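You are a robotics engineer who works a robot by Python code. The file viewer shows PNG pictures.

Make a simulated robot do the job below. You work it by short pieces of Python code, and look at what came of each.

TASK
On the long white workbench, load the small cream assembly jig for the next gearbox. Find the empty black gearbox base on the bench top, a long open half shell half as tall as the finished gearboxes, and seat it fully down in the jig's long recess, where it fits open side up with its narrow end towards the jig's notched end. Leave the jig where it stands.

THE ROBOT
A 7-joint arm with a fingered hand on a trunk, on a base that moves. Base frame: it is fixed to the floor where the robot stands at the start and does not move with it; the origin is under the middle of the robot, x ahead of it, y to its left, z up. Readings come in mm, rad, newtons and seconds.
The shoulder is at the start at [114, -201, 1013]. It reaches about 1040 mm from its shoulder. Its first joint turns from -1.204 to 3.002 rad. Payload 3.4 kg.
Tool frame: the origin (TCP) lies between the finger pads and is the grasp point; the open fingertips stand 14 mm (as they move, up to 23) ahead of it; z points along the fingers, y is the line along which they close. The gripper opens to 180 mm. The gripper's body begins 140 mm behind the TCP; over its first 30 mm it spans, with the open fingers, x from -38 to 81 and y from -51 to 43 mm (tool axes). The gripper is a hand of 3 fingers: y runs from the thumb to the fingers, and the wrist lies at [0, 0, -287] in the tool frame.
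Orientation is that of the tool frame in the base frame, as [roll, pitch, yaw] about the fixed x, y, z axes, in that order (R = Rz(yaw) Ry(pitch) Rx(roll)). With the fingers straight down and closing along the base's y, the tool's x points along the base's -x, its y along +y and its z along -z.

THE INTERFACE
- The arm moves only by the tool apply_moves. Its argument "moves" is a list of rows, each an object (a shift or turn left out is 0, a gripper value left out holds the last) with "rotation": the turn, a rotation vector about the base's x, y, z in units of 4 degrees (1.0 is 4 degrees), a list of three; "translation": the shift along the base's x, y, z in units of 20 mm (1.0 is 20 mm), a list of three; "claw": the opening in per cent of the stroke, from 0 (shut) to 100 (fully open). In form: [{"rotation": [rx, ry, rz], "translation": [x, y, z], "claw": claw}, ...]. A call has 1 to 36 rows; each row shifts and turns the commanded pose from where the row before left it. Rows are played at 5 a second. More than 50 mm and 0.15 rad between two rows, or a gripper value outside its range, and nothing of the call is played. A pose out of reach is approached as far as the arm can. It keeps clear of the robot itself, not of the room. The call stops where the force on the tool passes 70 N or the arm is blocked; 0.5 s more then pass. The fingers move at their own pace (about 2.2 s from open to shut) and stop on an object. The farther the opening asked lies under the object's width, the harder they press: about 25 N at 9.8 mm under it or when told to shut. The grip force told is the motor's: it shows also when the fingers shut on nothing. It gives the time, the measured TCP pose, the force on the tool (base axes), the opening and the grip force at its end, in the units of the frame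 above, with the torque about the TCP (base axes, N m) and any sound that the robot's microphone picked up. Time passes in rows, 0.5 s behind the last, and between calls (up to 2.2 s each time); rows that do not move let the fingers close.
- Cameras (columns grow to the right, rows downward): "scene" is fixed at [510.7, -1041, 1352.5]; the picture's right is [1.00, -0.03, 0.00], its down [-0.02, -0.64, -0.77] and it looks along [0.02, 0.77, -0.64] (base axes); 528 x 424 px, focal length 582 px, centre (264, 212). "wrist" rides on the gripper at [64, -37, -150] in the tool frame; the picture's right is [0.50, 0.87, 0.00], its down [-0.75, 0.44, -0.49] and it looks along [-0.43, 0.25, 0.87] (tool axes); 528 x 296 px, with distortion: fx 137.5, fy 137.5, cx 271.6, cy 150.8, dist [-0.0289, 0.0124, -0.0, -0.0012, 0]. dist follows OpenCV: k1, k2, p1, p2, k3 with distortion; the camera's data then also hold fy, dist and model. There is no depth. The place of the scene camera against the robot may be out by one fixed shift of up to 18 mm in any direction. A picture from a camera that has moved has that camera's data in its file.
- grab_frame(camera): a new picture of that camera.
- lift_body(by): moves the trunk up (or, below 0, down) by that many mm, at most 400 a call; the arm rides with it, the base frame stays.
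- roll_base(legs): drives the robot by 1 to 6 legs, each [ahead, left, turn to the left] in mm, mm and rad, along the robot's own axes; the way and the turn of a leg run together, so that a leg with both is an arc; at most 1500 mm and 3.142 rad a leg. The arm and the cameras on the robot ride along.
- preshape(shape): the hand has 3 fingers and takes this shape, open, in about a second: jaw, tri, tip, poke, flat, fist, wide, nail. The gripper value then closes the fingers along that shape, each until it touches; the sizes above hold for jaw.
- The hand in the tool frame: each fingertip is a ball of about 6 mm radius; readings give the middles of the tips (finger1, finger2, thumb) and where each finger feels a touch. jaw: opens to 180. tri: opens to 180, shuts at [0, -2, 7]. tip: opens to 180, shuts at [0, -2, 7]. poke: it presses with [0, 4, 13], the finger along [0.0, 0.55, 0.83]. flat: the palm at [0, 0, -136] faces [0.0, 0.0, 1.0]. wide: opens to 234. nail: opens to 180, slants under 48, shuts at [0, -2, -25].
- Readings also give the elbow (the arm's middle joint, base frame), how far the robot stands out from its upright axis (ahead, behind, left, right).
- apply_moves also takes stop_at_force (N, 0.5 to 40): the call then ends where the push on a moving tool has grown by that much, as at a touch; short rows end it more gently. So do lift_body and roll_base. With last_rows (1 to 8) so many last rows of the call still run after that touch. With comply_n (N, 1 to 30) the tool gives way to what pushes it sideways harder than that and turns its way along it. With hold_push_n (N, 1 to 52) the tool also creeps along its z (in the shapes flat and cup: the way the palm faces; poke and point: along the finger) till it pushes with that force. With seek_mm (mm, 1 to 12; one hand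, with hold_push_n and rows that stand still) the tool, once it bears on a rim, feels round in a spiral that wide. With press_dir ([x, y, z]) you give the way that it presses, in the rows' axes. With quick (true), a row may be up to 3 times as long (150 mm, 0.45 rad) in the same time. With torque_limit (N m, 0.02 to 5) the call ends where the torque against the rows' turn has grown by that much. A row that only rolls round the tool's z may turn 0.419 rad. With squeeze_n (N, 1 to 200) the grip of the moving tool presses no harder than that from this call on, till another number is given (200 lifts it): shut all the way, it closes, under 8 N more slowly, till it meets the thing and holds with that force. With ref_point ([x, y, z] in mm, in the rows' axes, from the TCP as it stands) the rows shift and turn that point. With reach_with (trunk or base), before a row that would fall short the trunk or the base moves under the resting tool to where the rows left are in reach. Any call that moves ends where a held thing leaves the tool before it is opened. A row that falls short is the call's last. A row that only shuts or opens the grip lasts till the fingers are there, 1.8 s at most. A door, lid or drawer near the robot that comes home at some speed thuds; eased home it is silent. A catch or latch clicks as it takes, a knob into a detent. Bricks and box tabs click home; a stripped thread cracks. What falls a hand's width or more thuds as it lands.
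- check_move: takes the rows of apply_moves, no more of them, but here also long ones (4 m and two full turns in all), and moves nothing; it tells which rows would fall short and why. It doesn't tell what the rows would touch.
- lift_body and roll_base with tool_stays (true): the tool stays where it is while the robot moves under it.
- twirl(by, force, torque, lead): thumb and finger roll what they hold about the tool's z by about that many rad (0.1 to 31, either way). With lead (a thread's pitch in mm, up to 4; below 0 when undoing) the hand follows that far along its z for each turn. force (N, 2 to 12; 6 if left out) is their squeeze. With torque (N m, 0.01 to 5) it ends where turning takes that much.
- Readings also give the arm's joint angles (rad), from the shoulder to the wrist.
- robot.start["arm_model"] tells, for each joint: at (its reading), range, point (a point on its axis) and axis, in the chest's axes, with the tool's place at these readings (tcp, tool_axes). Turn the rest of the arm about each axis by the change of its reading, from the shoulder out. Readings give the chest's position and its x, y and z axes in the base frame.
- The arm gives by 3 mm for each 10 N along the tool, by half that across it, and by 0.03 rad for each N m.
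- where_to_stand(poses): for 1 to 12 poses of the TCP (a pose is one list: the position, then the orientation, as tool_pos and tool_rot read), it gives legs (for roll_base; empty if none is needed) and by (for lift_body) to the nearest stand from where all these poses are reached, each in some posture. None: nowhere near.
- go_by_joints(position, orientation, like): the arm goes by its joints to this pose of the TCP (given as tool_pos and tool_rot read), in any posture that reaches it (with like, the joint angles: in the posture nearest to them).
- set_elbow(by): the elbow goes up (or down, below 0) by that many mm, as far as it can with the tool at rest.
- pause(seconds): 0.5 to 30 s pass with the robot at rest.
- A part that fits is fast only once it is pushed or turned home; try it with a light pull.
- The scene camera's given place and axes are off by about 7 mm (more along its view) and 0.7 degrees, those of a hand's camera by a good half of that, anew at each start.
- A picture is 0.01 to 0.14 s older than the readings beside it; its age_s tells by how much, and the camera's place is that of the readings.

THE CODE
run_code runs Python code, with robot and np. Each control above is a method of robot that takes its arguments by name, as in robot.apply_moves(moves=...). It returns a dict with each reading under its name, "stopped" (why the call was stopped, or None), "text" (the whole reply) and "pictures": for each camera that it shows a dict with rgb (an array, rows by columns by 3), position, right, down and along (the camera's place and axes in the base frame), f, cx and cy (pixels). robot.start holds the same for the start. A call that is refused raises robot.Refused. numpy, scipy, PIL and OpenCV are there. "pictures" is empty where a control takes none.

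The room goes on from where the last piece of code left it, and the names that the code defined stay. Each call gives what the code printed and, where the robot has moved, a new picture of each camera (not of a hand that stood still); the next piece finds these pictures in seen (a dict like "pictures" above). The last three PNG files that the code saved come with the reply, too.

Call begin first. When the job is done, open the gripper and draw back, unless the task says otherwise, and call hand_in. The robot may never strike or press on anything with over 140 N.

Request:
begin()

```text
The code runs in /workdir/runs/start0.
clock: 0.0
tool_pos: [309.1, -424.7, 1020.3]
tool_rot: [3.139, -0.002, -3.141]
wrist_force: [0.4, -0.3, 0.5]
torque: [-0.01, 0.02, 0.02]
opening: 179.7
grasp_force: 0.1
shape: jaw
fingertips: [[83.2, 47.3, 7.3], [-82.6, 48.1, 7.2], [-0.2, -96.7, 7.1]]
joint angles: [0.967, 2.567, -0.475, 2.014, -0.728, 1.583, 1.456]
elbow: [-52.2, -422.7, 1282.3]
trunk travel left (down, up): [-125.0, 417.0]
robot x, y, heading: [-0.3, -1.9, -0.001]
stands out: [428.0, 290.0, 269.0, 533.0]
chest position: [96.9, -6.2, 1017.5]
chest axes: [[0.9476, 0.0016, -0.3195], [0.0, 1.0, 0.0051], [0.3195, -0.0048, 0.9476]]
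at 0 s; pictures: scene, wrist
```

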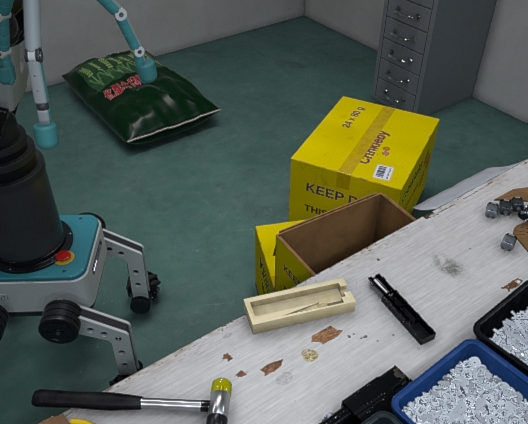

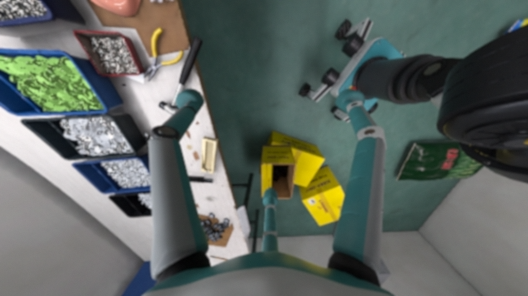

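```python
from PIL import Image
import cv2, json
s=robot.start
print({k:v for k,v in s.items() if k not in('pictures','text')})
for c,p in s['pictures'].items():
    print(c,{k:v for k,v in p.items() if k!='rgb'})
def up(rgb,box,k,name):
    im=Image.fromarray(rgb).crop(box)
    im=im.resize((im.width*k,im.height*k),Image.BICUBIC); im.save(name)
up(s['pictures']['scene']['rgb'],(230,250,460,370),5,'a.png')
up(s['pictures']['scene']['rgb'],(0,0,528,424),2,'b.png')
up(s['pictures']['wrist']['rgb'],(0,0,528,296),3,'c.png')
```

```text
{'stopped': None, 'clock': 0.0, 'tool_pos': [309.1, -424.7, 1020.3], 'tool_rot': [3.139, -0.002, -3.141], 'wrist_force': [0.4, -0.3, 0.5], 'torque': [-0.01, 0.02, 0.02], 'opening': 179.7, 'grasp_force': 0.1, 'shape': 'jaw', 'fingertips': [[83.2, 47.3, 7.3], [-82.6, 48.1, 7.2], [-0.2, -96.7, 7.1]], 'joint angles': [0.967, 2.567, -0.475, 2.014, -0.728, 1.583, 1.456], 'elbow': [-52.2, -422.7, 1282.3], 'trunk travel left (down, up)': [-125.0, 417.0], 'robot x, y, heading': [-0.3, -1.9, -0.001], 'stands out': [428.0, 290.0, 269.0, 533.0], 'chest position': [96.9, -6.2, 1017.5], 'chest axes': [[0.9476, 0.0016, -0.3195], [0.0, 1.0, 0.0051], [0.3195, -0.0048, 0.9476]], 'arm_model': {'at': [0.96709, 2.56738, -0.47543, 2.01341, -0.72763, 1.58354, 1.45613], 'range': [[-1.15192, 2.96706], [-0.40143, 2.56563], [-2.56563, 2.56563], [0.03491, 2.51327], [-2.86234, 2.86234], [-2.00713, 2.00713], [-3.00197, 3.00197]], 'point': [[17.3, -120.9, 0.6], [17.1, -195.8, 1.0], [-62.9, -258.1, 56.1], [-226.9, -415.8, 203.9], [-130.8, -449.7, 263.7], [102.7, -411.5, 345.8], [120.4, -412.1, 293.7]], 'axis': [[-0.0016, -1.0, 0.0048], [-0.5658, -0.0031, -0.8245], [-0.6931, -0.5398, 0.4777], [-0.1381, 0.7499, 0.647], [0.9361, -0.1145, 0.3325], [0.112, 0.9933, 0.0269], [0.3213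, -0.0106, -0.9469]], 'slides': [False, False, False, False, False, False, False], 'tcp': [195.0, -414.5, 73.8], 'tool_axes': [[-0.947, 0.0003, -0.3213], [0.0037, 0.9999, -0.01], [0.3213, -0.0106, -0.9469]]}}
scene {'position': array([  510.7, -1041. ,  1352.5]), 'right': array([ 0.9996, -0.0295,  0.    ]), 'down': array([-0.0187, -0.635 , -0.7723]), 'along': array([ 0.0227,  0.772 , -0.6353]), 'f': 582.5, 'cx': 264.0, 'cy': 212.0, 'age_s': 0.026}
wrist {'position': array([ 245., -461., 1171.]), 'right': array([-4.978e-01,  8.674e-01, -4.000e-04]), 'down': array([0.7557, 0.4339, 0.4907]), 'along': array([ 0.4258,  0.2439, -0.8713]), 'f': 137.5, 'cx': 271.6, 'cy': 150.8, 'fy': 137.5, 'dist': array([-0.0289,  0.0124, -0.    , -0.0012,  0.    ]), 'model': 'radial', 'age_s': 0.022}
at 0 s; pictures: a.png, b.png, c.png
```

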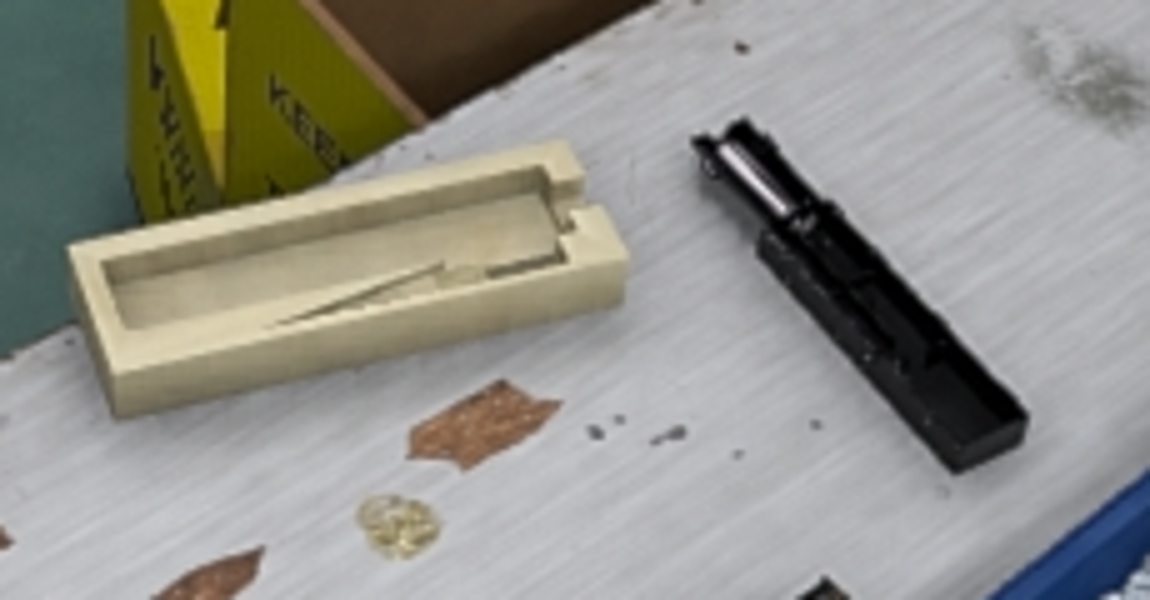

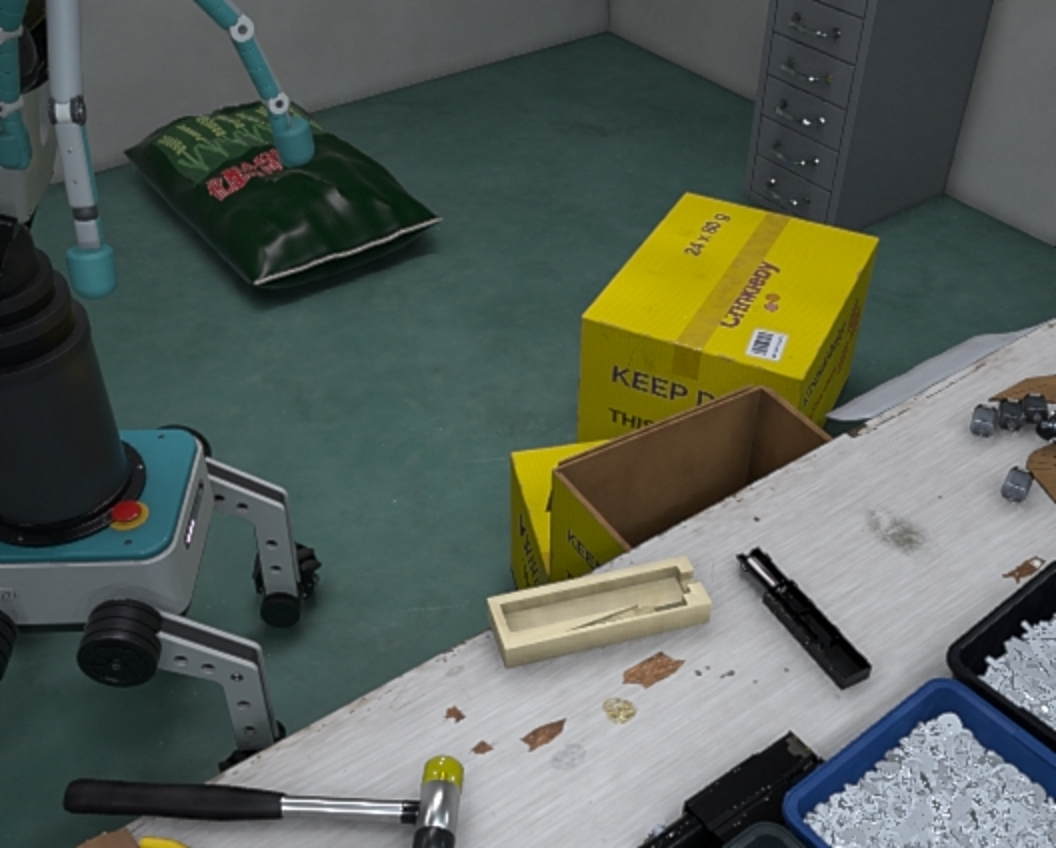

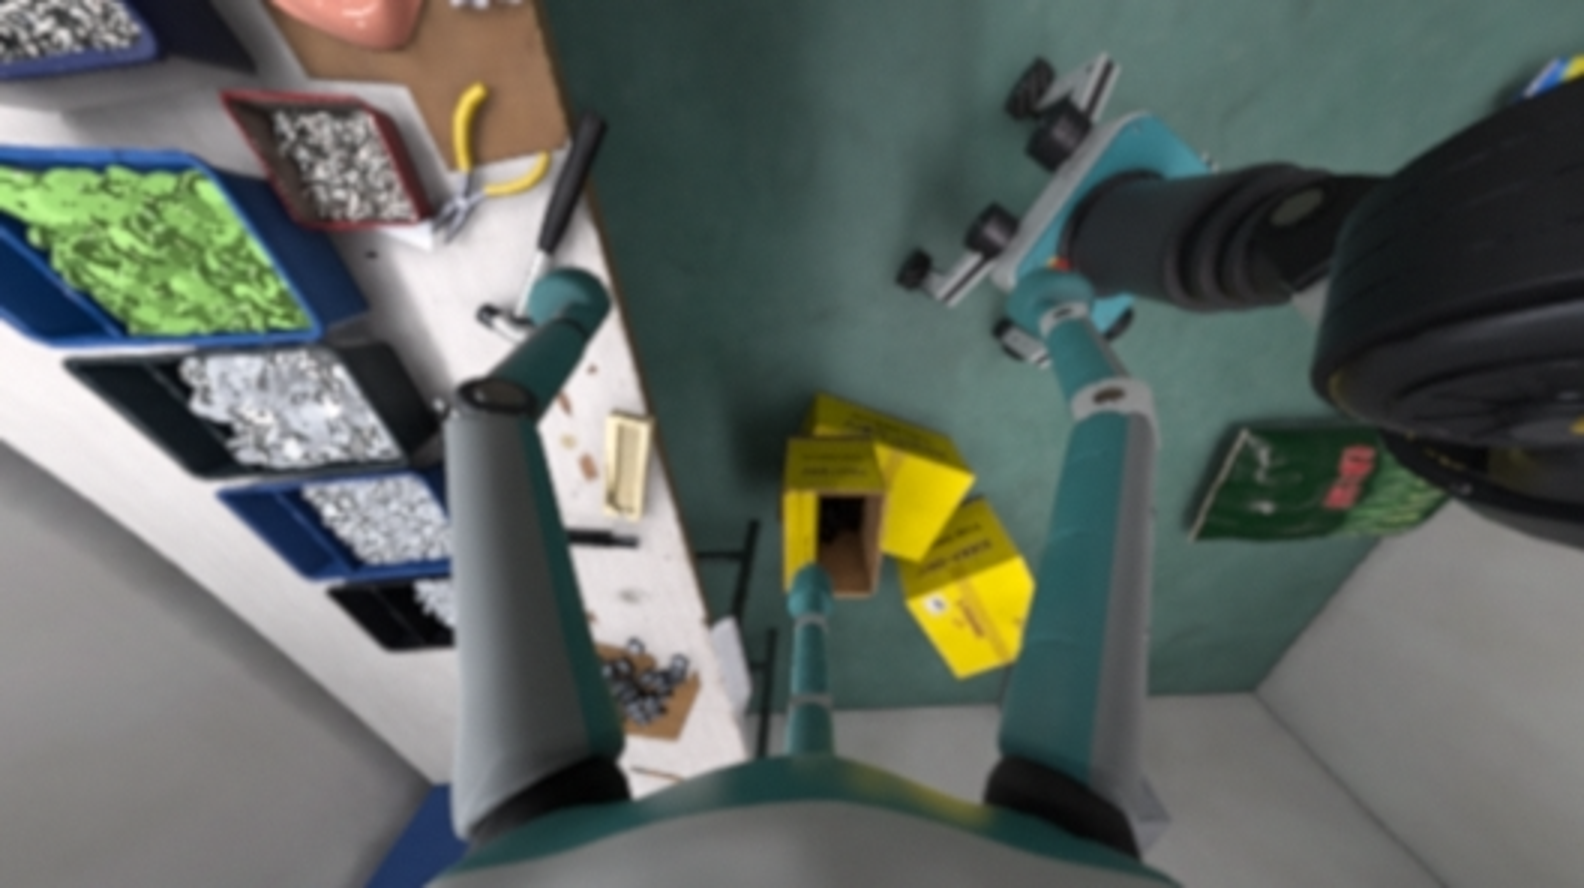

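```python
from scipy.spatial.transform import Rotation as Rot
def ray(p,u,v):
    if 'dist' in p:
        K=np.array([[p['f'],0,p['cx']],[0,p['fy'],p['cy']],[0,0,1]])
        x,y=cv2.undistortPointsIter(np.array([[[u,v]]],float),K,np.array(p['dist']),None,None,(3,100,1e-9))[0,0]
    else:
        x,y=(u-p['cx'])/p['f'],(v-p['cy'])/p['f']
    d=x*np.array(p['right'])+y*np.array(p['down'])+np.array(p['along'])
    return np.array(p['position'],float),d/np.linalg.norm(d)
def proj(p,P):
    P=np.atleast_2d(P)-p['position']
    c=np.stack([P@p['right'],P@p['down'],P@p['along']],1)
    x,y=c[:,0]/c[:,2],c[:,1]/c[:,2]
    if 'dist' in p:
        k1,k2,p1,p2,k3=p['dist']; r2=x*x+y*y; f=1+k1*r2+k2*r2*r2+k3*r2**3
        x,y=x*f+2*p1*x*y+p2*(r2+2*x*x),y*f+p1*(r2+2*y*y)+2*p2*x*y
    return np.stack([p['f']*x+p['cx'],p.get('fy',p['f'])*y+p['cy']],1)
def tri(rays):
    A=np.zeros((3,3));b=np.zeros(3)
    for o,d in rays:
        M=np.eye(3)-np.outer(d,d);A+=M;b+=M@o
    P=np.linalg.solve(A,b)
    return P,[round(float(np.linalg.norm(np.cross(P-o,d))),1) for o,d in rays]
def onz(p,u,v,z):
    o,d=ray(p,u,v); return o+d*(z-o[2])/d[2]
S0=s['pictures']['scene'];W0=s['pictures']['wrist']
def za(x,y): return 230+(x+.5)/5-.5,250+(y+.5)/5-.5
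def zc(x,y): return (x+.5)/3-.5,(y+.5)/3-.5
for a,c in [((70,245),(653,418)),((113,372),(610,412)),((563,140),(640,520)),((627,255),(605,513)),((715,135),(638,541)),((400,525),(569,441)),((480,425),(589,467)),((1090,75),(630,596))]:
    print(tri([ray(S0,*za(*a)),ray(W0,*zc(*c))]))
```

```text
(array([ 494.94681461, -518.85973787,  770.51954366]), [5.2, 5.2])
(array([ 507.57981791, -561.63546883,  772.13341221]), [2.9, 2.9])
(array([ 631.42723331, -487.74454906,  774.40365112]), [4.1, 4.1])
(array([ 643.13827593, -528.56398586,  773.31774097]), [3.7, 3.7])
(array([ 675.36793436, -479.58447672,  765.80026489]), [4.7, 4.7])
(array([ 578.51232533, -597.35793392,  754.24137583]), [2.6, 2.6])
(array([ 601.64342003, -567.73761006,  754.98871032]), [2.8, 2.8])
(array([ 786.91859129, -457.33662744,  762.46285474]), [5.7, 5.7])
at 0 s; pictures: none, as the robot has not moved
```

```python
for n,a,z in [('jTL',(70,245),772),('jBL',(113,372),772),('jTR',(563,140),772),('jBR',(627,255),772),('jBLb',(114,418),752),('jBRb',(624,303),752),
  ('b1',(695,140),764),('b2',(745,120),764),('b3',(1028,415),764),('b4',(958,448),764),('b4b',(958,474),752),('b3b',(1026,441),752)]:
    print(n,onz(S0,*za(*a),z).round(1))
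def Rm(r): return Rot.from_euler('xyz',r).as_matrix()
last=dict(s)
def rows_to(pos,R=None,claw=None,step=40,astep=0.12,frm=None):
    p0,R0=frm if frm is not None else (np.array(cmd[0]),cmd[1])
    d=np.array(pos,float)-p0
    rv=np.zeros(3) if R is None else Rot.from_matrix(R@R0.T).as_rotvec()
    n=max(1,int(np.ceil(max(np.linalg.norm(d)/step,np.linalg.norm(rv)/astep))))
    row={'translation':list(d/n/20),'rotation':list(np.degrees(rv)/n/4)}
    if claw is not None: row['claw']=claw
    return [dict(row) for _ in range(n)]
cmd=[np.array(s['tool_pos']),Rm(s['tool_rot'])]
def Rdown(yaw): # yaw: turn about base z from the start orientation
    return Rot.from_euler('z',yaw,degrees=True).as_matrix()@np.diag([-1.,1,-1])
for pos,yaw in [([570,-525,900],13),([710,-540,900],-65),([710,-540,900],115),([570,-525,770],13),([710,-540,760],-65),([710,-540,760],115),([570,-525,770],193-360)]:
    print(pos,yaw,robot.check_move(moves=rows_to(pos,Rdown(yaw)))['text'])
```

```text
jTL [ 499.  -515.8  772. ]
jBL [ 509.9 -559.2  772. ]
jTR [ 635.1 -481.2  772. ]
jBR [ 646.4 -523.7  772. ]
jBLb [ 509.9 -557.8  752. ]
jBRb [ 647.7 -523.   752. ]
b1 [ 673.7 -474.6  764. ]
b2 [ 689.1 -467.2  764. ]
b3 [ 742.1 -573.4  764. ]
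b4 [ 721.8 -583.2  764. ]
b4b [ 724.1 -582.1  752. ]
b3b [ 744.1 -572.2  752. ]
[570, -525, 900] 13 every row is in reach
fingertips at the last pose, as now bent (base frame): [[476.0, -496.0, 894.0], [638.0, -459.0, 895.0], [590.0, -617.0, 895.0]]
[710, -540, 900] -65 every row is in reach
fingertips at the last pose, as now bent (base frame): [[716.0, -444.0, 895.0], [786.0, -594.0, 895.0], [621.0, -580.0, 895.0]]
[710, -540, 900] 115 every row is in reach
fingertips at the last pose, as now bent (base frame): [[700.0, -635.0, 894.0], [630.0, -484.0, 894.0], [796.0, -499.0, 895.0]]
[570, -525, 770] 13 every row is in reach
fingertips at the last pose, as now bent (base frame): [[477.0, -496.0, 765.0], [638.0, -458.0, 765.0], [590.0, -617.0, 765.0]]
[710, -540, 760] -65 every row is in reach
fingertips at the last pose, as now bent (base frame): [[716.0, -444.0, 754.0], [786.0, -595.0, 755.0], [621.0, -580.0, 755.0]]
[710, -540, 760] 115 every row is in reach
fingertips at the last pose, as now bent (base frame): [[700.0, -635.0, 754.0], [630.0, -484.0, 755.0], [796.0, -499.0, 755.0]]
[570, -525, 770] -167 would fall short: row 16, 17, 18, 19, 20, 21, 22, 23, 24, 25 (row 16: joint 2, 7 at its end (1 is at the shoulder); short by 7.0 mm and 0.07 rad; another posture of the arm reaches the last pose; with reach_with the robot looks for a place from which the rows are in reach)
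fingertips at the last pose, as now bent (base frame): [[659.0, -552.0, 764.0], [497.0, -589.0, 765.0], [546.0, -430.0, 765.0]]
at 0 s; pictures: scene, wrist
```

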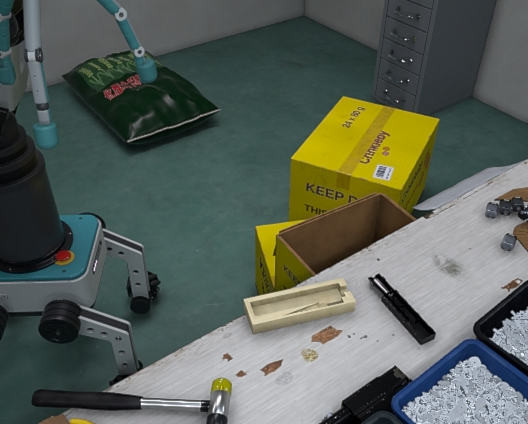

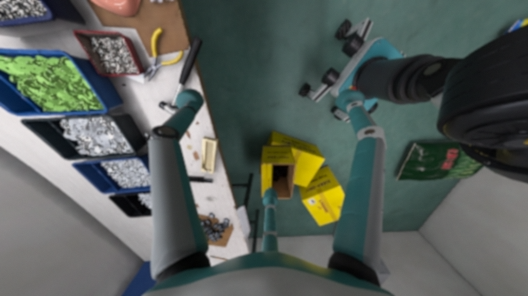

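```python
shots=[]
def show(r):
    print({k:r.get(k) for k in ('stopped','clock','tool_pos','tool_rot','wrist_force','torque','opening','grasp_force','fingertips')})
    extra=[l for l in r['text'].split('\n') if any(w in l.lower() for w in('touch','sound','short','stop','heard','felt','feel'))]
    if extra: print(extra)
def go(pos,R=None,claw=None,step=40,astep=0.12,hold=0,**kw):
    global last
    rows=rows_to(pos,R,claw,step,astep)+[{} if claw is None else {'claw':claw} for _ in range(hold)]
    rows=[r if r else {'translation':[0,0,0]} for r in rows]
    r=robot.apply_moves(moves=rows,**kw); last=r
    if r['stopped']: cmd[0]=np.array(r['tool_pos']);cmd[1]=Rm(r['tool_rot'])
    else:
        cmd[0]=np.array(pos,float)
        if R is not None: cmd[1]=R
    show(r); shots.append(r)
    return r
r=go([560,-510,930],Rdown(14),hold=2)
print(r['text'])
up(r['pictures']['wrist']['rgb'],(0,0,528,296),3,'c.png')
```

```text
{'stopped': None, 'clock': 3.0, 'tool_pos': [558.6, -508.8, 930.2], 'tool_rot': [-3.135, 0.002, -2.896], 'wrist_force': [0.5, 0.2, 0.0], 'torque': [0.01, -0.02, -0.04], 'opening': 179.7, 'grasp_force': 0.1, 'fingertips': [[83.2, 47.3, 7.3], [-82.6, 48.1, 7.2], [-0.2, -96.7, 7.1]]}
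clock: 3.0
tool_pos: [558.6, -508.8, 930.2]
tool_rot: [-3.135, 0.002, -2.896]
wrist_force: [0.5, 0.2, 0.0]
mean force: [0.32, 0.06, 0.04]
torque: [0.01, -0.02, -0.04]
opening: 179.7
grasp_force: 0.1
shape: jaw
fingertips: [[83.2, 47.3, 7.3], [-82.6, 48.1, 7.2], [-0.2, -96.7, 7.1]]
joint angles: [0.115, 2.243, 0.009, 1.419, -0.892, 1.456, 1.215]
elbow: [193.9, -503.2, 1241.1]
joints allow a turn about the tool's z of: [2.094, -4.363]
trunk travel left (down, up): [-125.0, 417.0]
robot x, y, heading: [-0.3, -1.9, -0.001]
stands out: [638.0, 290.0, 269.0, 618.0]
chest position: [99.9, -5.9, 1018.9]
chest axes: [[0.947, 0.0019, -0.3212], [0.0, 1.0, 0.0058], [0.3212, -0.0055, 0.947]]
Traceback (most recent call last):
  File "code4", line 20, in <module>
    up(r['pictures']['wrist']['rgb'],(0,0,528,296),3,'c.png')
       ~~~~~~~~~~~~~^^^^^^^^^
KeyError: 'wrist'
at 3 s; pictures: scene, wrist
```

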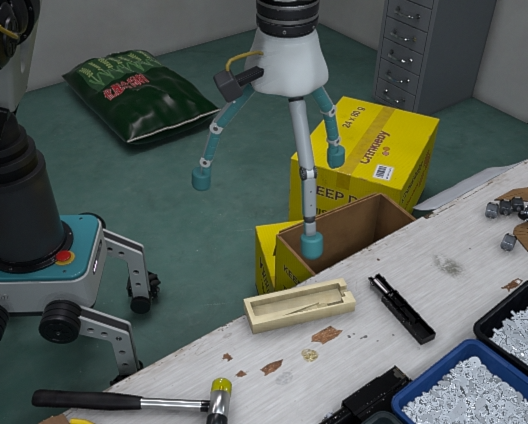

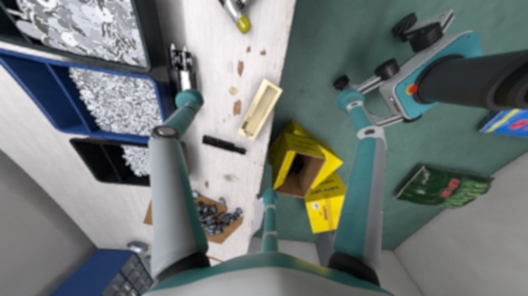

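```python
def grab(c):
    g=robot.grab_frame(camera=c)
    return g['pictures'][c]
views=[]
def snap(tag):
    v={'tag':tag,'scene':grab('scene'),'wrist':grab('wrist'),'r':last}
    views.append(v);return v
v=snap('over jig open')
up(v['scene']['rgb'],(170,0,400,350),3,'a.png')
r=go(cmd[0],claw=20,hold=10)
v=snap('over jig 20')
up(v['scene']['rgb'],(170,0,400,350),3,'b.png')
up(v['wrist']['rgb'],(0,0,528,296),3,'c.png')
```

```text
{'stopped': None, 'clock': 7.3, 'tool_pos': [558.7, -508.8, 930.4], 'tool_rot': [-3.136, 0.005, -2.896], 'wrist_force': [0.1, -0.8, -0.5], 'torque': [0.0, 0.04, -0.03], 'opening': 34.4, 'grasp_force': 0.1, 'fingertips': [[21.4, 11.5, 8.4], [-20.8, 12.0, 8.4], [0.0, -24.0, 8.4]]}
at 7 s; pictures: scene, wrist, a.png, b.png, c.png
```

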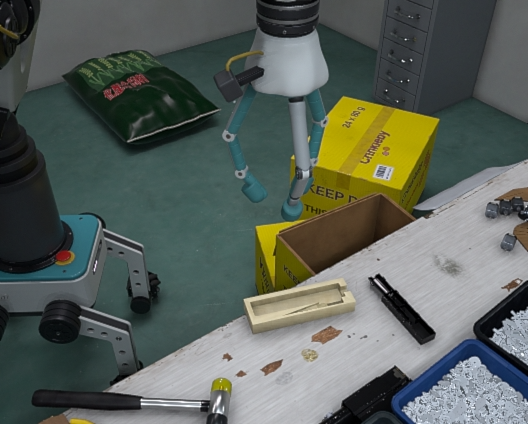

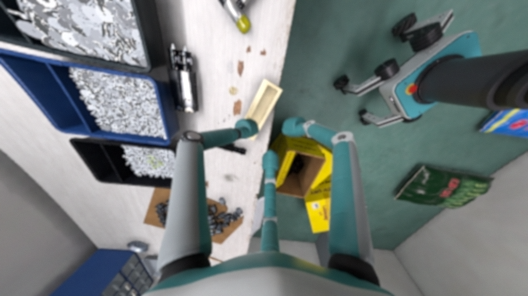

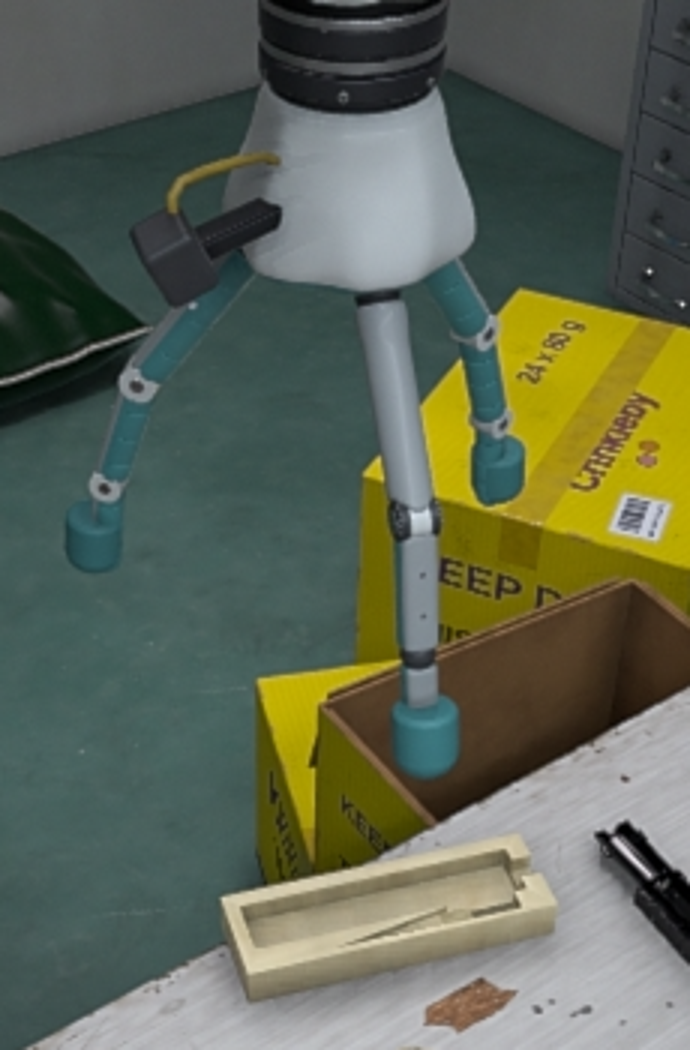

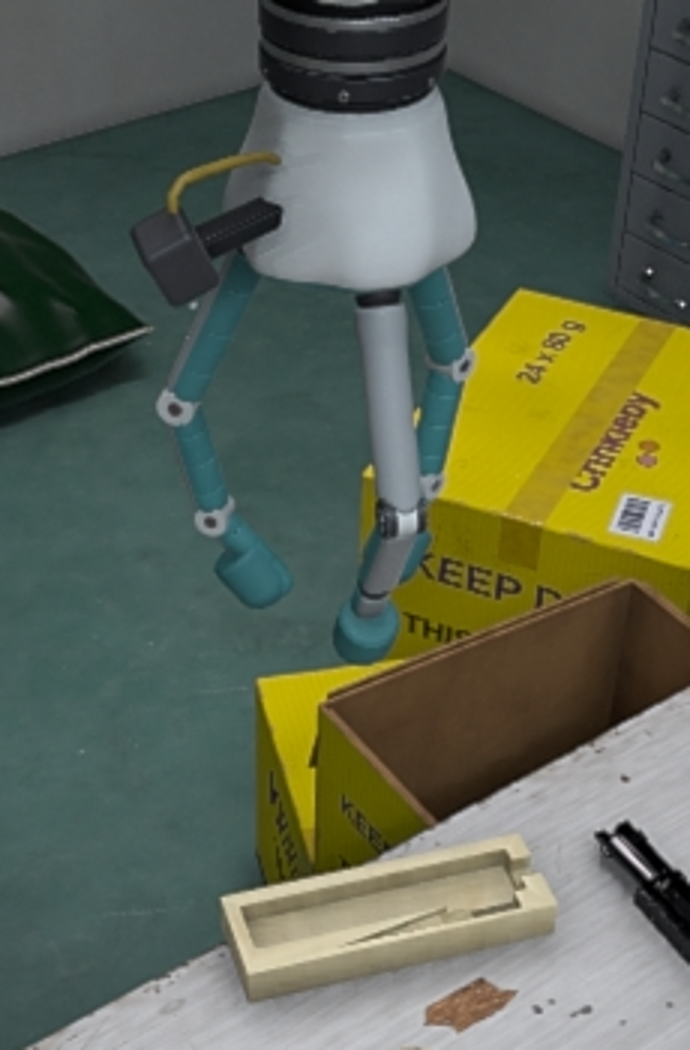

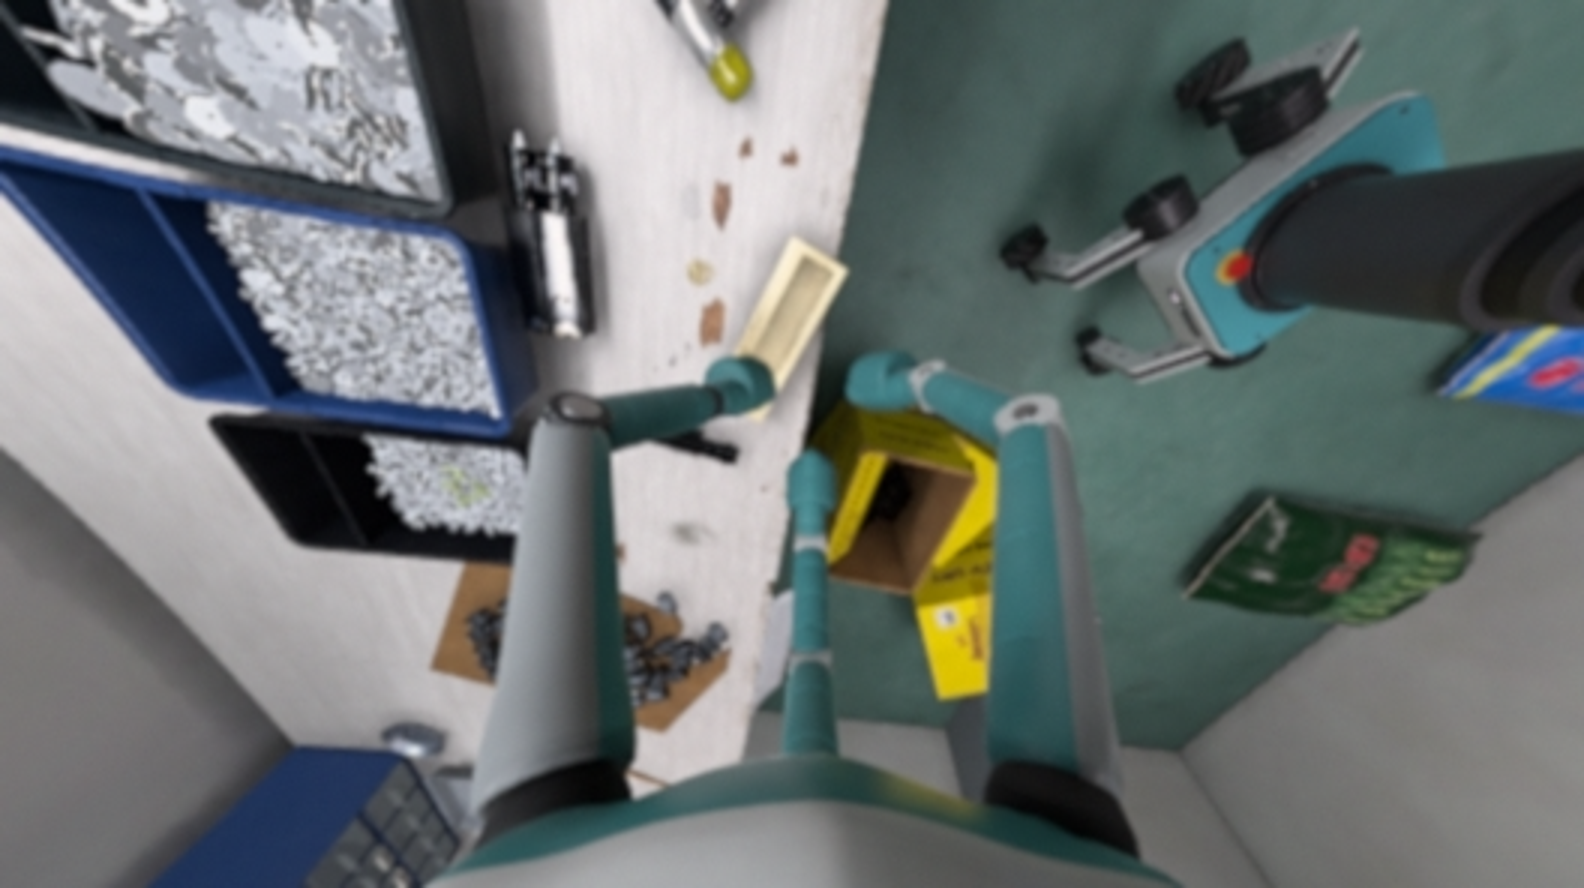

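```python
def cropP(p,P,half,k,name=None):
    u,v_=proj(p,P)[0]; box=(int(u-half[0]),int(v_-half[1]),int(u+half[0]),int(v_+half[1]))
    im=Image.fromarray(p['rgb']).crop(box); im=im.resize((im.width*k,im.height*k),Image.BICUBIC)
    if name: im.save(name)
    return box,im
def ortho(p,c,ang,z,L=90,Wd=45,k=6,gamma=1.0):
    a=np.radians(ang);ex=np.array([np.cos(a),np.sin(a),0]);ey=np.array([-np.sin(a),np.cos(a),0])
    xs=(np.arange(2*L*k)+.5)/k-L;ys=Wd-(np.arange(2*Wd*k)+.5)/k
    X,Y=np.meshgrid(xs,ys);P=np.array([c[0],c[1],z])+X[...,None]*ex+Y[...,None]*ey
    uv=proj(p,P.reshape(-1,3)).reshape(*X.shape,2).astype(np.float32)
    im=cv2.remap(p['rgb'],uv[...,0],uv[...,1],cv2.INTER_CUBIC)
    if gamma!=1: im=(255*(im/255.)**gamma).astype(np.uint8)
    return im
r=go([575,-518,850],Rdown(14),claw=100,hold=8)
v=snap('jig 850')
r=go([590,-505,805],Rdown(14),hold=3)
v=snap('jig 805')
up(v['wrist']['rgb'],(180,40,360,220),6,'c.png')
Image.fromarray(np.vstack([ortho(views[-2]['wrist'],[573,-520],14.4,772),ortho(v['wrist'],[573,-520],14.4,772)])).save('a.png')
```

```text
{'stopped': None, 'clock': 9.6, 'tool_pos': [572.9, -517.2, 851.7], 'tool_rot': [-3.136, 0.005, -2.896], 'wrist_force': [0.1, -0.2, 0.5], 'torque': [-0.01, 0.01, -0.02], 'opening': 179.1, 'grasp_force': 0.1, 'fingertips': [[82.8, 48.8, 7.5], [-82.7, 48.2, 7.7], [0.4, -96.2, 6.9]]}
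{'stopped': None, 'clock': 10.8, 'tool_pos': [589.2, -503.5, 806.6], 'tool_rot': [-3.136, 0.003, -2.896], 'wrist_force': [0.4, 0.1, -0.2], 'torque': [-0.04, 0.02, 0.0], 'opening': 179.1, 'grasp_force': 0.1, 'fingertips': [[82.8, 48.8, 7.5], [-82.7, 48.2, 7.7], [0.4, -96.2, 6.9]]}
at 11 s; pictures: scene, wrist, c.png, a.png
```

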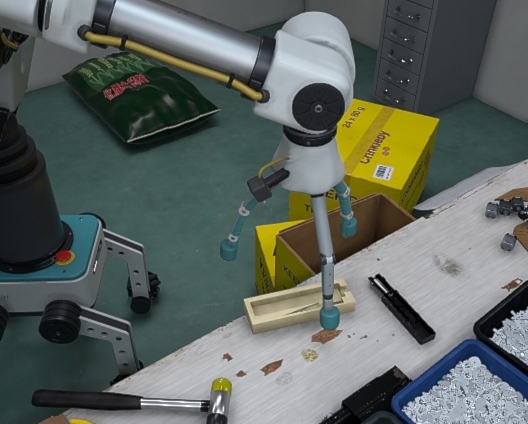

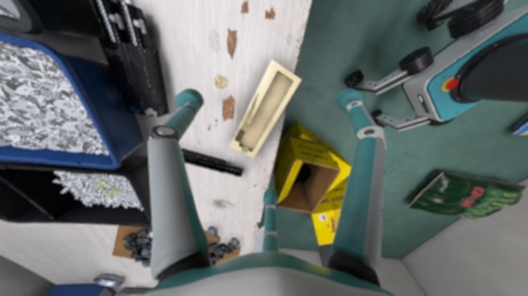

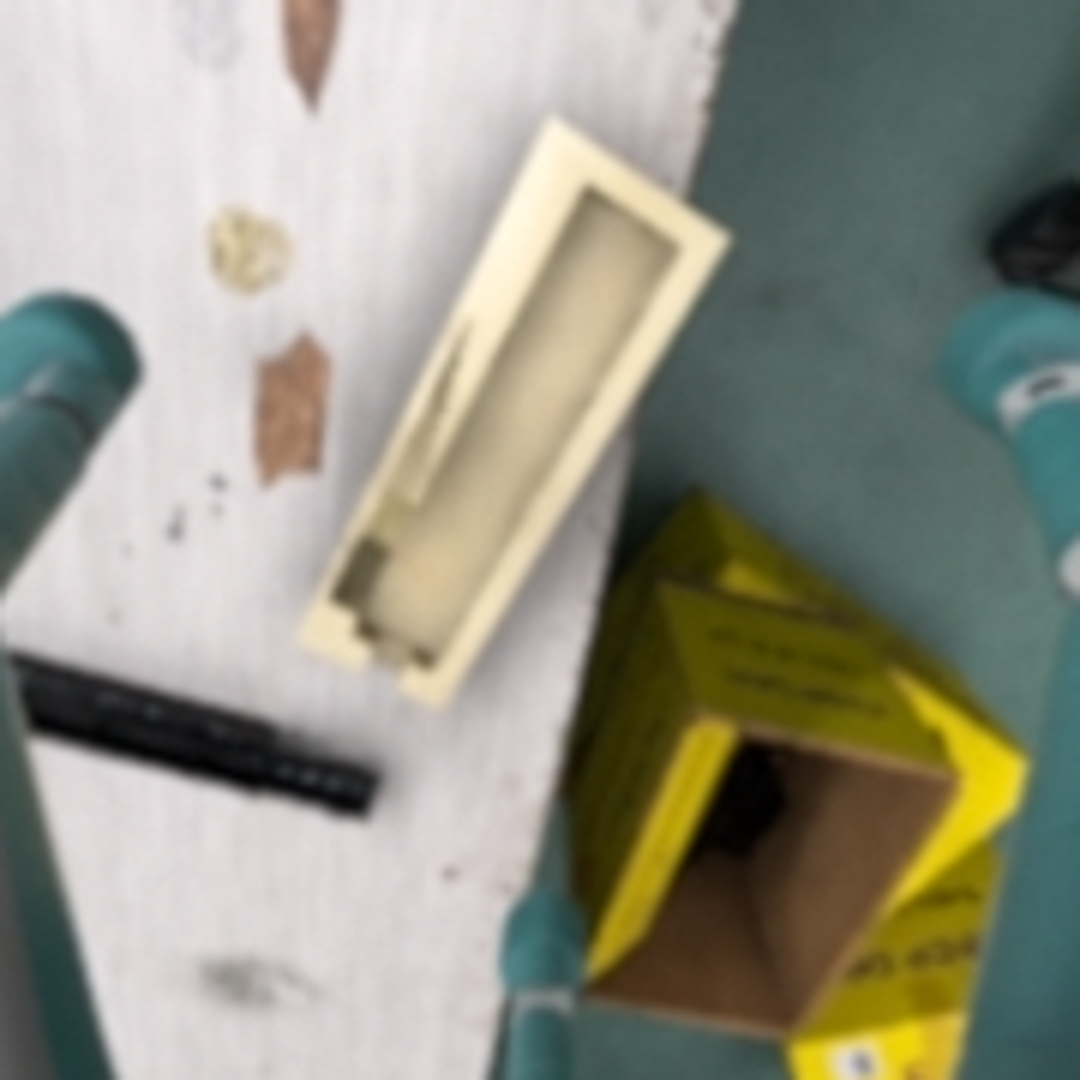

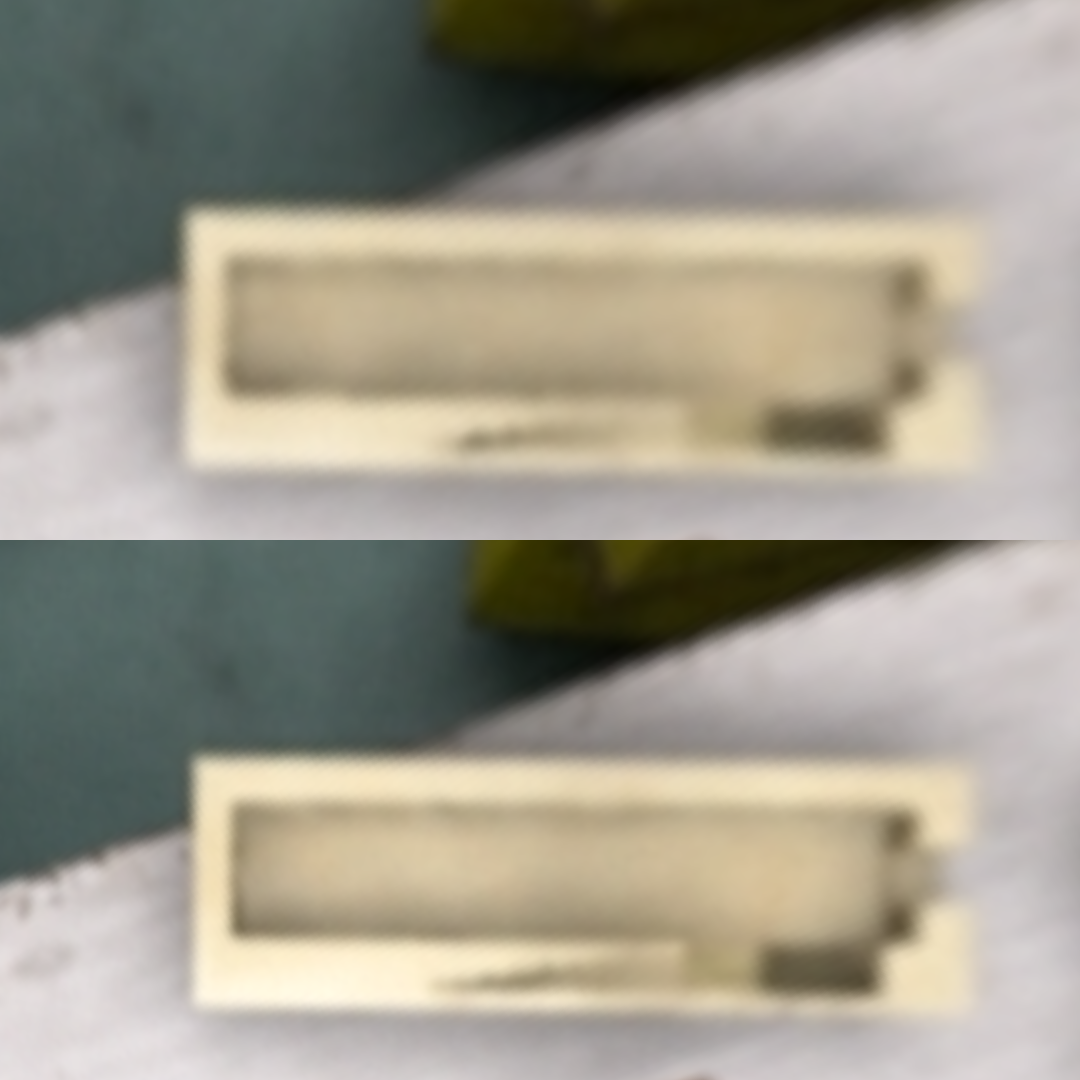

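```python
for z in (800,830,860):
    print(z,[onz(S0,*uv,z).round(0).tolist() for uv in [(470,340),(474,325),(392,403),(528,280),(527,378)]])
r=go([590,-505,850],Rdown(14),hold=1)
r=go([620,-490,840],Rdown(65),hold=5); v=snap('y65')
r=go([600,-500,850],Rdown(115),hold=5); v=snap('y115 jig')
up(v['wrist']['rgb'],(0,0,528,296),2,'a.png')
r=go([690,-500,860],Rdown(115),hold=5); v=snap('y115 base')
up(v['wrist']['rgb'],(180,40,360,220),6,'c.png')
```

```text
800 [[766.0, -614.0, 800.0], [778.0, -592.0, 800.0], [658.0, -694.0, 800.0], [871.0, -520.0, 800.0], [813.0, -668.0, 800.0]]
830 [[752.0, -637.0, 830.0], [763.0, -616.0, 830.0], [650.0, -713.0, 830.0], [852.0, -548.0, 830.0], [797.0, -688.0, 830.0]]
860 [[738.0, -660.0, 860.0], [749.0, -641.0, 860.0], [642.0, -732.0, 860.0], [832.0, -576.0, 860.0], [781.0, -708.0, 860.0]]
{'stopped': None, 'clock': 11.7, 'tool_pos': [590.0, -503.9, 852.1], 'tool_rot': [-3.136, 0.002, -2.898], 'wrist_force': [0.8, -0.3, 0.0], 'torque': [0.0, 0.01, 0.0], 'opening': 179.1, 'grasp_force': 0.0, 'fingertips': [[82.8, 48.8, 7.5], [-82.7, 48.2, 7.7], [0.4, -96.2, 6.9]]}
{'stopped': None, 'clock': 14.3, 'tool_pos': [618.0, -489.4, 842.6], 'tool_rot': [-3.141, 0.002, -2.011], 'wrist_force': [-0.1, 0.2, 0.5], 'torque': [0.0, -0.01, -0.02], 'opening': 179.1, 'grasp_force': 0.0, 'fingertips': [[82.8, 48.8, 7.5], [-82.7, 48.2, 7.7], [0.4, -96.2, 6.9]]}
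{'stopped': None, 'clock': 17.0, 'tool_pos': [598.1, -500.0, 851.8], 'tool_rot': [-3.139, 0.004, -1.136], 'wrist_force': [0.0, -0.3, -0.7], 'torque': [0.01, -0.01, -0.02], 'opening': 179.1, 'grasp_force': 0.0, 'fingertips': [[82.8, 48.8, 7.5], [-82.7, 48.2, 7.7], [0.4, -96.2, 6.9]]}
{'stopped': None, 'clock': 18.7, 'tool_pos': [687.1, -499.4, 859.6], 'tool_rot': [-3.139, 0.004, -1.136], 'wrist_force': [-0.2, -0.2, -0.8], 'torque': [0.03, 0.0, -0.01], 'opening': 179.1, 'grasp_force': 0.1, 'fingertips': [[82.8, 48.8, 7.5], [-82.7, 48.2, 7.7], [0.4, -96.2, 6.9]]}
at 19 s; pictures: scene, wrist, a.png, c.png
```

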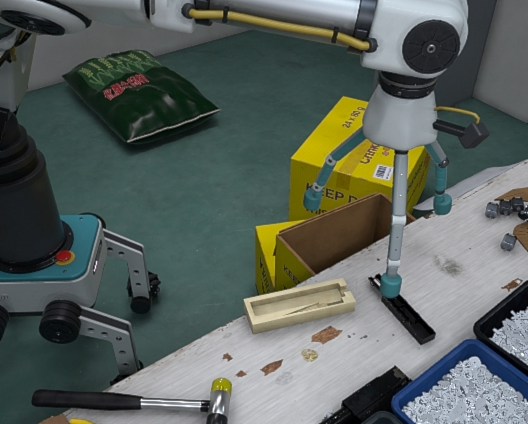

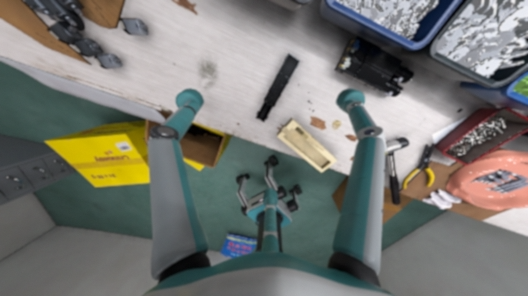

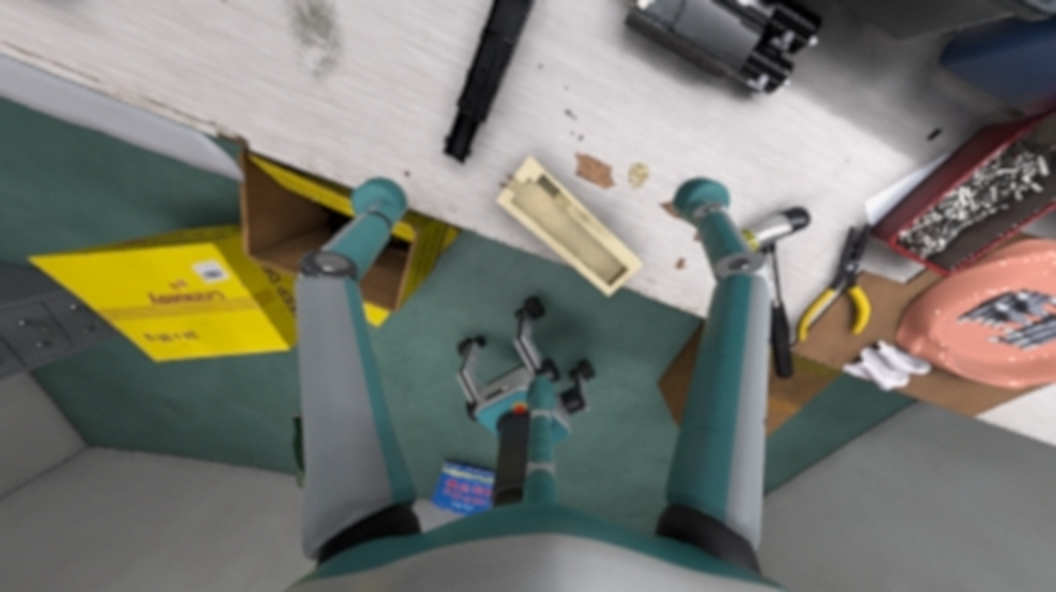

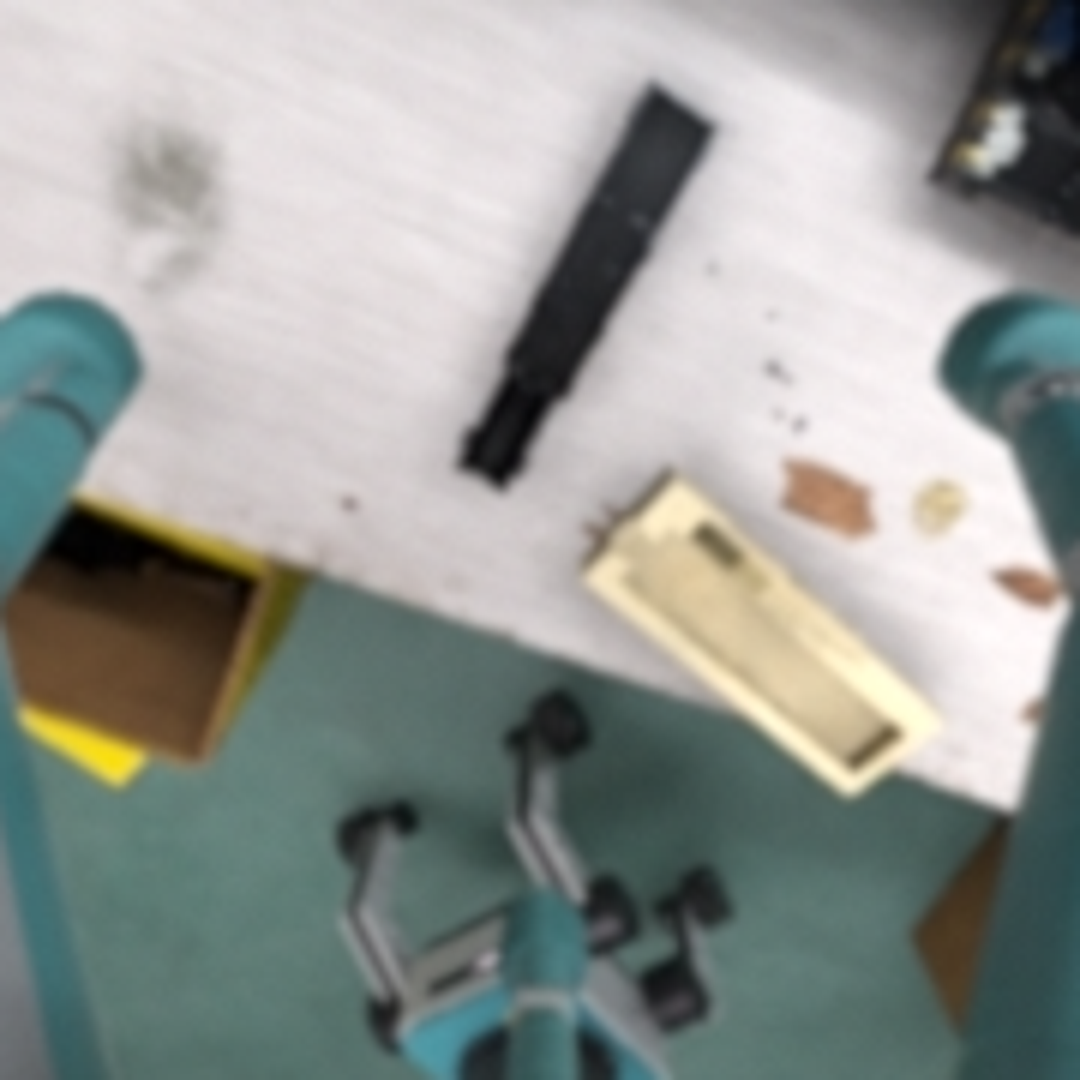

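```python
r=go([690,-495,805],Rdown(115),hold=5); v=snap('y115 base low')
up(v['wrist']['rgb'],(200,20,380,200),6,'c.png')
r=go([690,-495,850],Rdown(115),hold=1)
r=go([720,-480,850],Rdown(65),hold=5); v=snap('y65 base')
for i,v in enumerate(views): print(i,v['tag'],v['wrist']['position'],v['r']['tool_pos'],v['r']['tool_rot'])
ims=[ortho(v['wrist'],[640,-540],0,745,L=170,Wd=110,k=1) for v in views]
while len(ims)%3: ims.append(ims[0]*0)
Image.fromarray(np.vstack([np.hstack(ims[i:i+3]) for i in range(0,len(ims),3)])).save('a.png')
```

```text
{'stopped': None, 'clock': 20.2, 'tool_pos': [687.8, -494.1, 804.3], 'tool_rot': [-3.139, 0.004, -1.136], 'wrist_force': [-0.1, -0.1, -0.5], 'torque': [-0.02, 0.01, 0.04], 'opening': 179.1, 'grasp_force': 0.1, 'fingertips': [[82.8, 48.8, 7.5], [-82.7, 48.2, 7.7], [0.4, -96.2, 6.9]]}
{'stopped': None, 'clock': 21.2, 'tool_pos': [687.7, -492.0, 850.1], 'tool_rot': [-3.139, 0.004, -1.136], 'wrist_force': [-0.8, -0.2, -0.8], 'torque': [0.04, 0.01, -0.03], 'opening': 179.1, 'grasp_force': 0.0, 'fingertips': [[82.8, 48.8, 7.5], [-82.7, 48.2, 7.7], [0.4, -96.2, 6.9]]}
{'stopped': None, 'clock': 23.9, 'tool_pos': [718.7, -480.0, 850.3], 'tool_rot': [3.14, 0.006, -2.005], 'wrist_force': [0.0, -0.4, 0.0], 'torque': [-0.02, 0.01, 0.01], 'opening': 179.1, 'grasp_force': 0.0, 'fingertips': [[82.8, 48.8, 7.5], [-82.7, 48.2, 7.7], [0.4, -96.2, 6.9]]}
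0 over jig open [ 505.9 -559.4 1081.5] [558.6, -508.8, 930.2] [-3.135, 0.002, -2.896]
1 over jig 20 [ 506.  -559.5 1081.6] [558.7, -508.8, 930.4] [-3.136, 0.005, -2.896]
2 jig 850 [ 520.5 -566.3 1002.1] [572.9, -517.2, 851.7] [-3.136, 0.005, -2.896]
3 jig 805 [ 534.9 -554.7  956.5] [589.2, -503.5, 806.6] [-3.136, 0.003, -2.896]
4 y65 [ 624.  -562.6  992.2] [618.0, -489.4, 842.6] [-3.141, 0.002, -2.011]
5 y115 jig [ 658.9 -542.1 1001.4] [598.1, -500.0, 851.8] [-3.139, 0.004, -1.136]
6 y115 base [ 747.7 -540.9 1010.6] [687.1, -499.4, 859.6] [-3.139, 0.004, -1.136]
7 y115 base low [ 749.4 -537.1  954.2] [687.8, -494.1, 804.3] [-3.139, 0.004, -1.136]
8 y65 base [ 724.9 -553.5 1000.9] [718.7, -480.0, 850.3] [3.14, 0.006, -2.005]
at 24 s; pictures: scene, wrist, c.png, a.png
```

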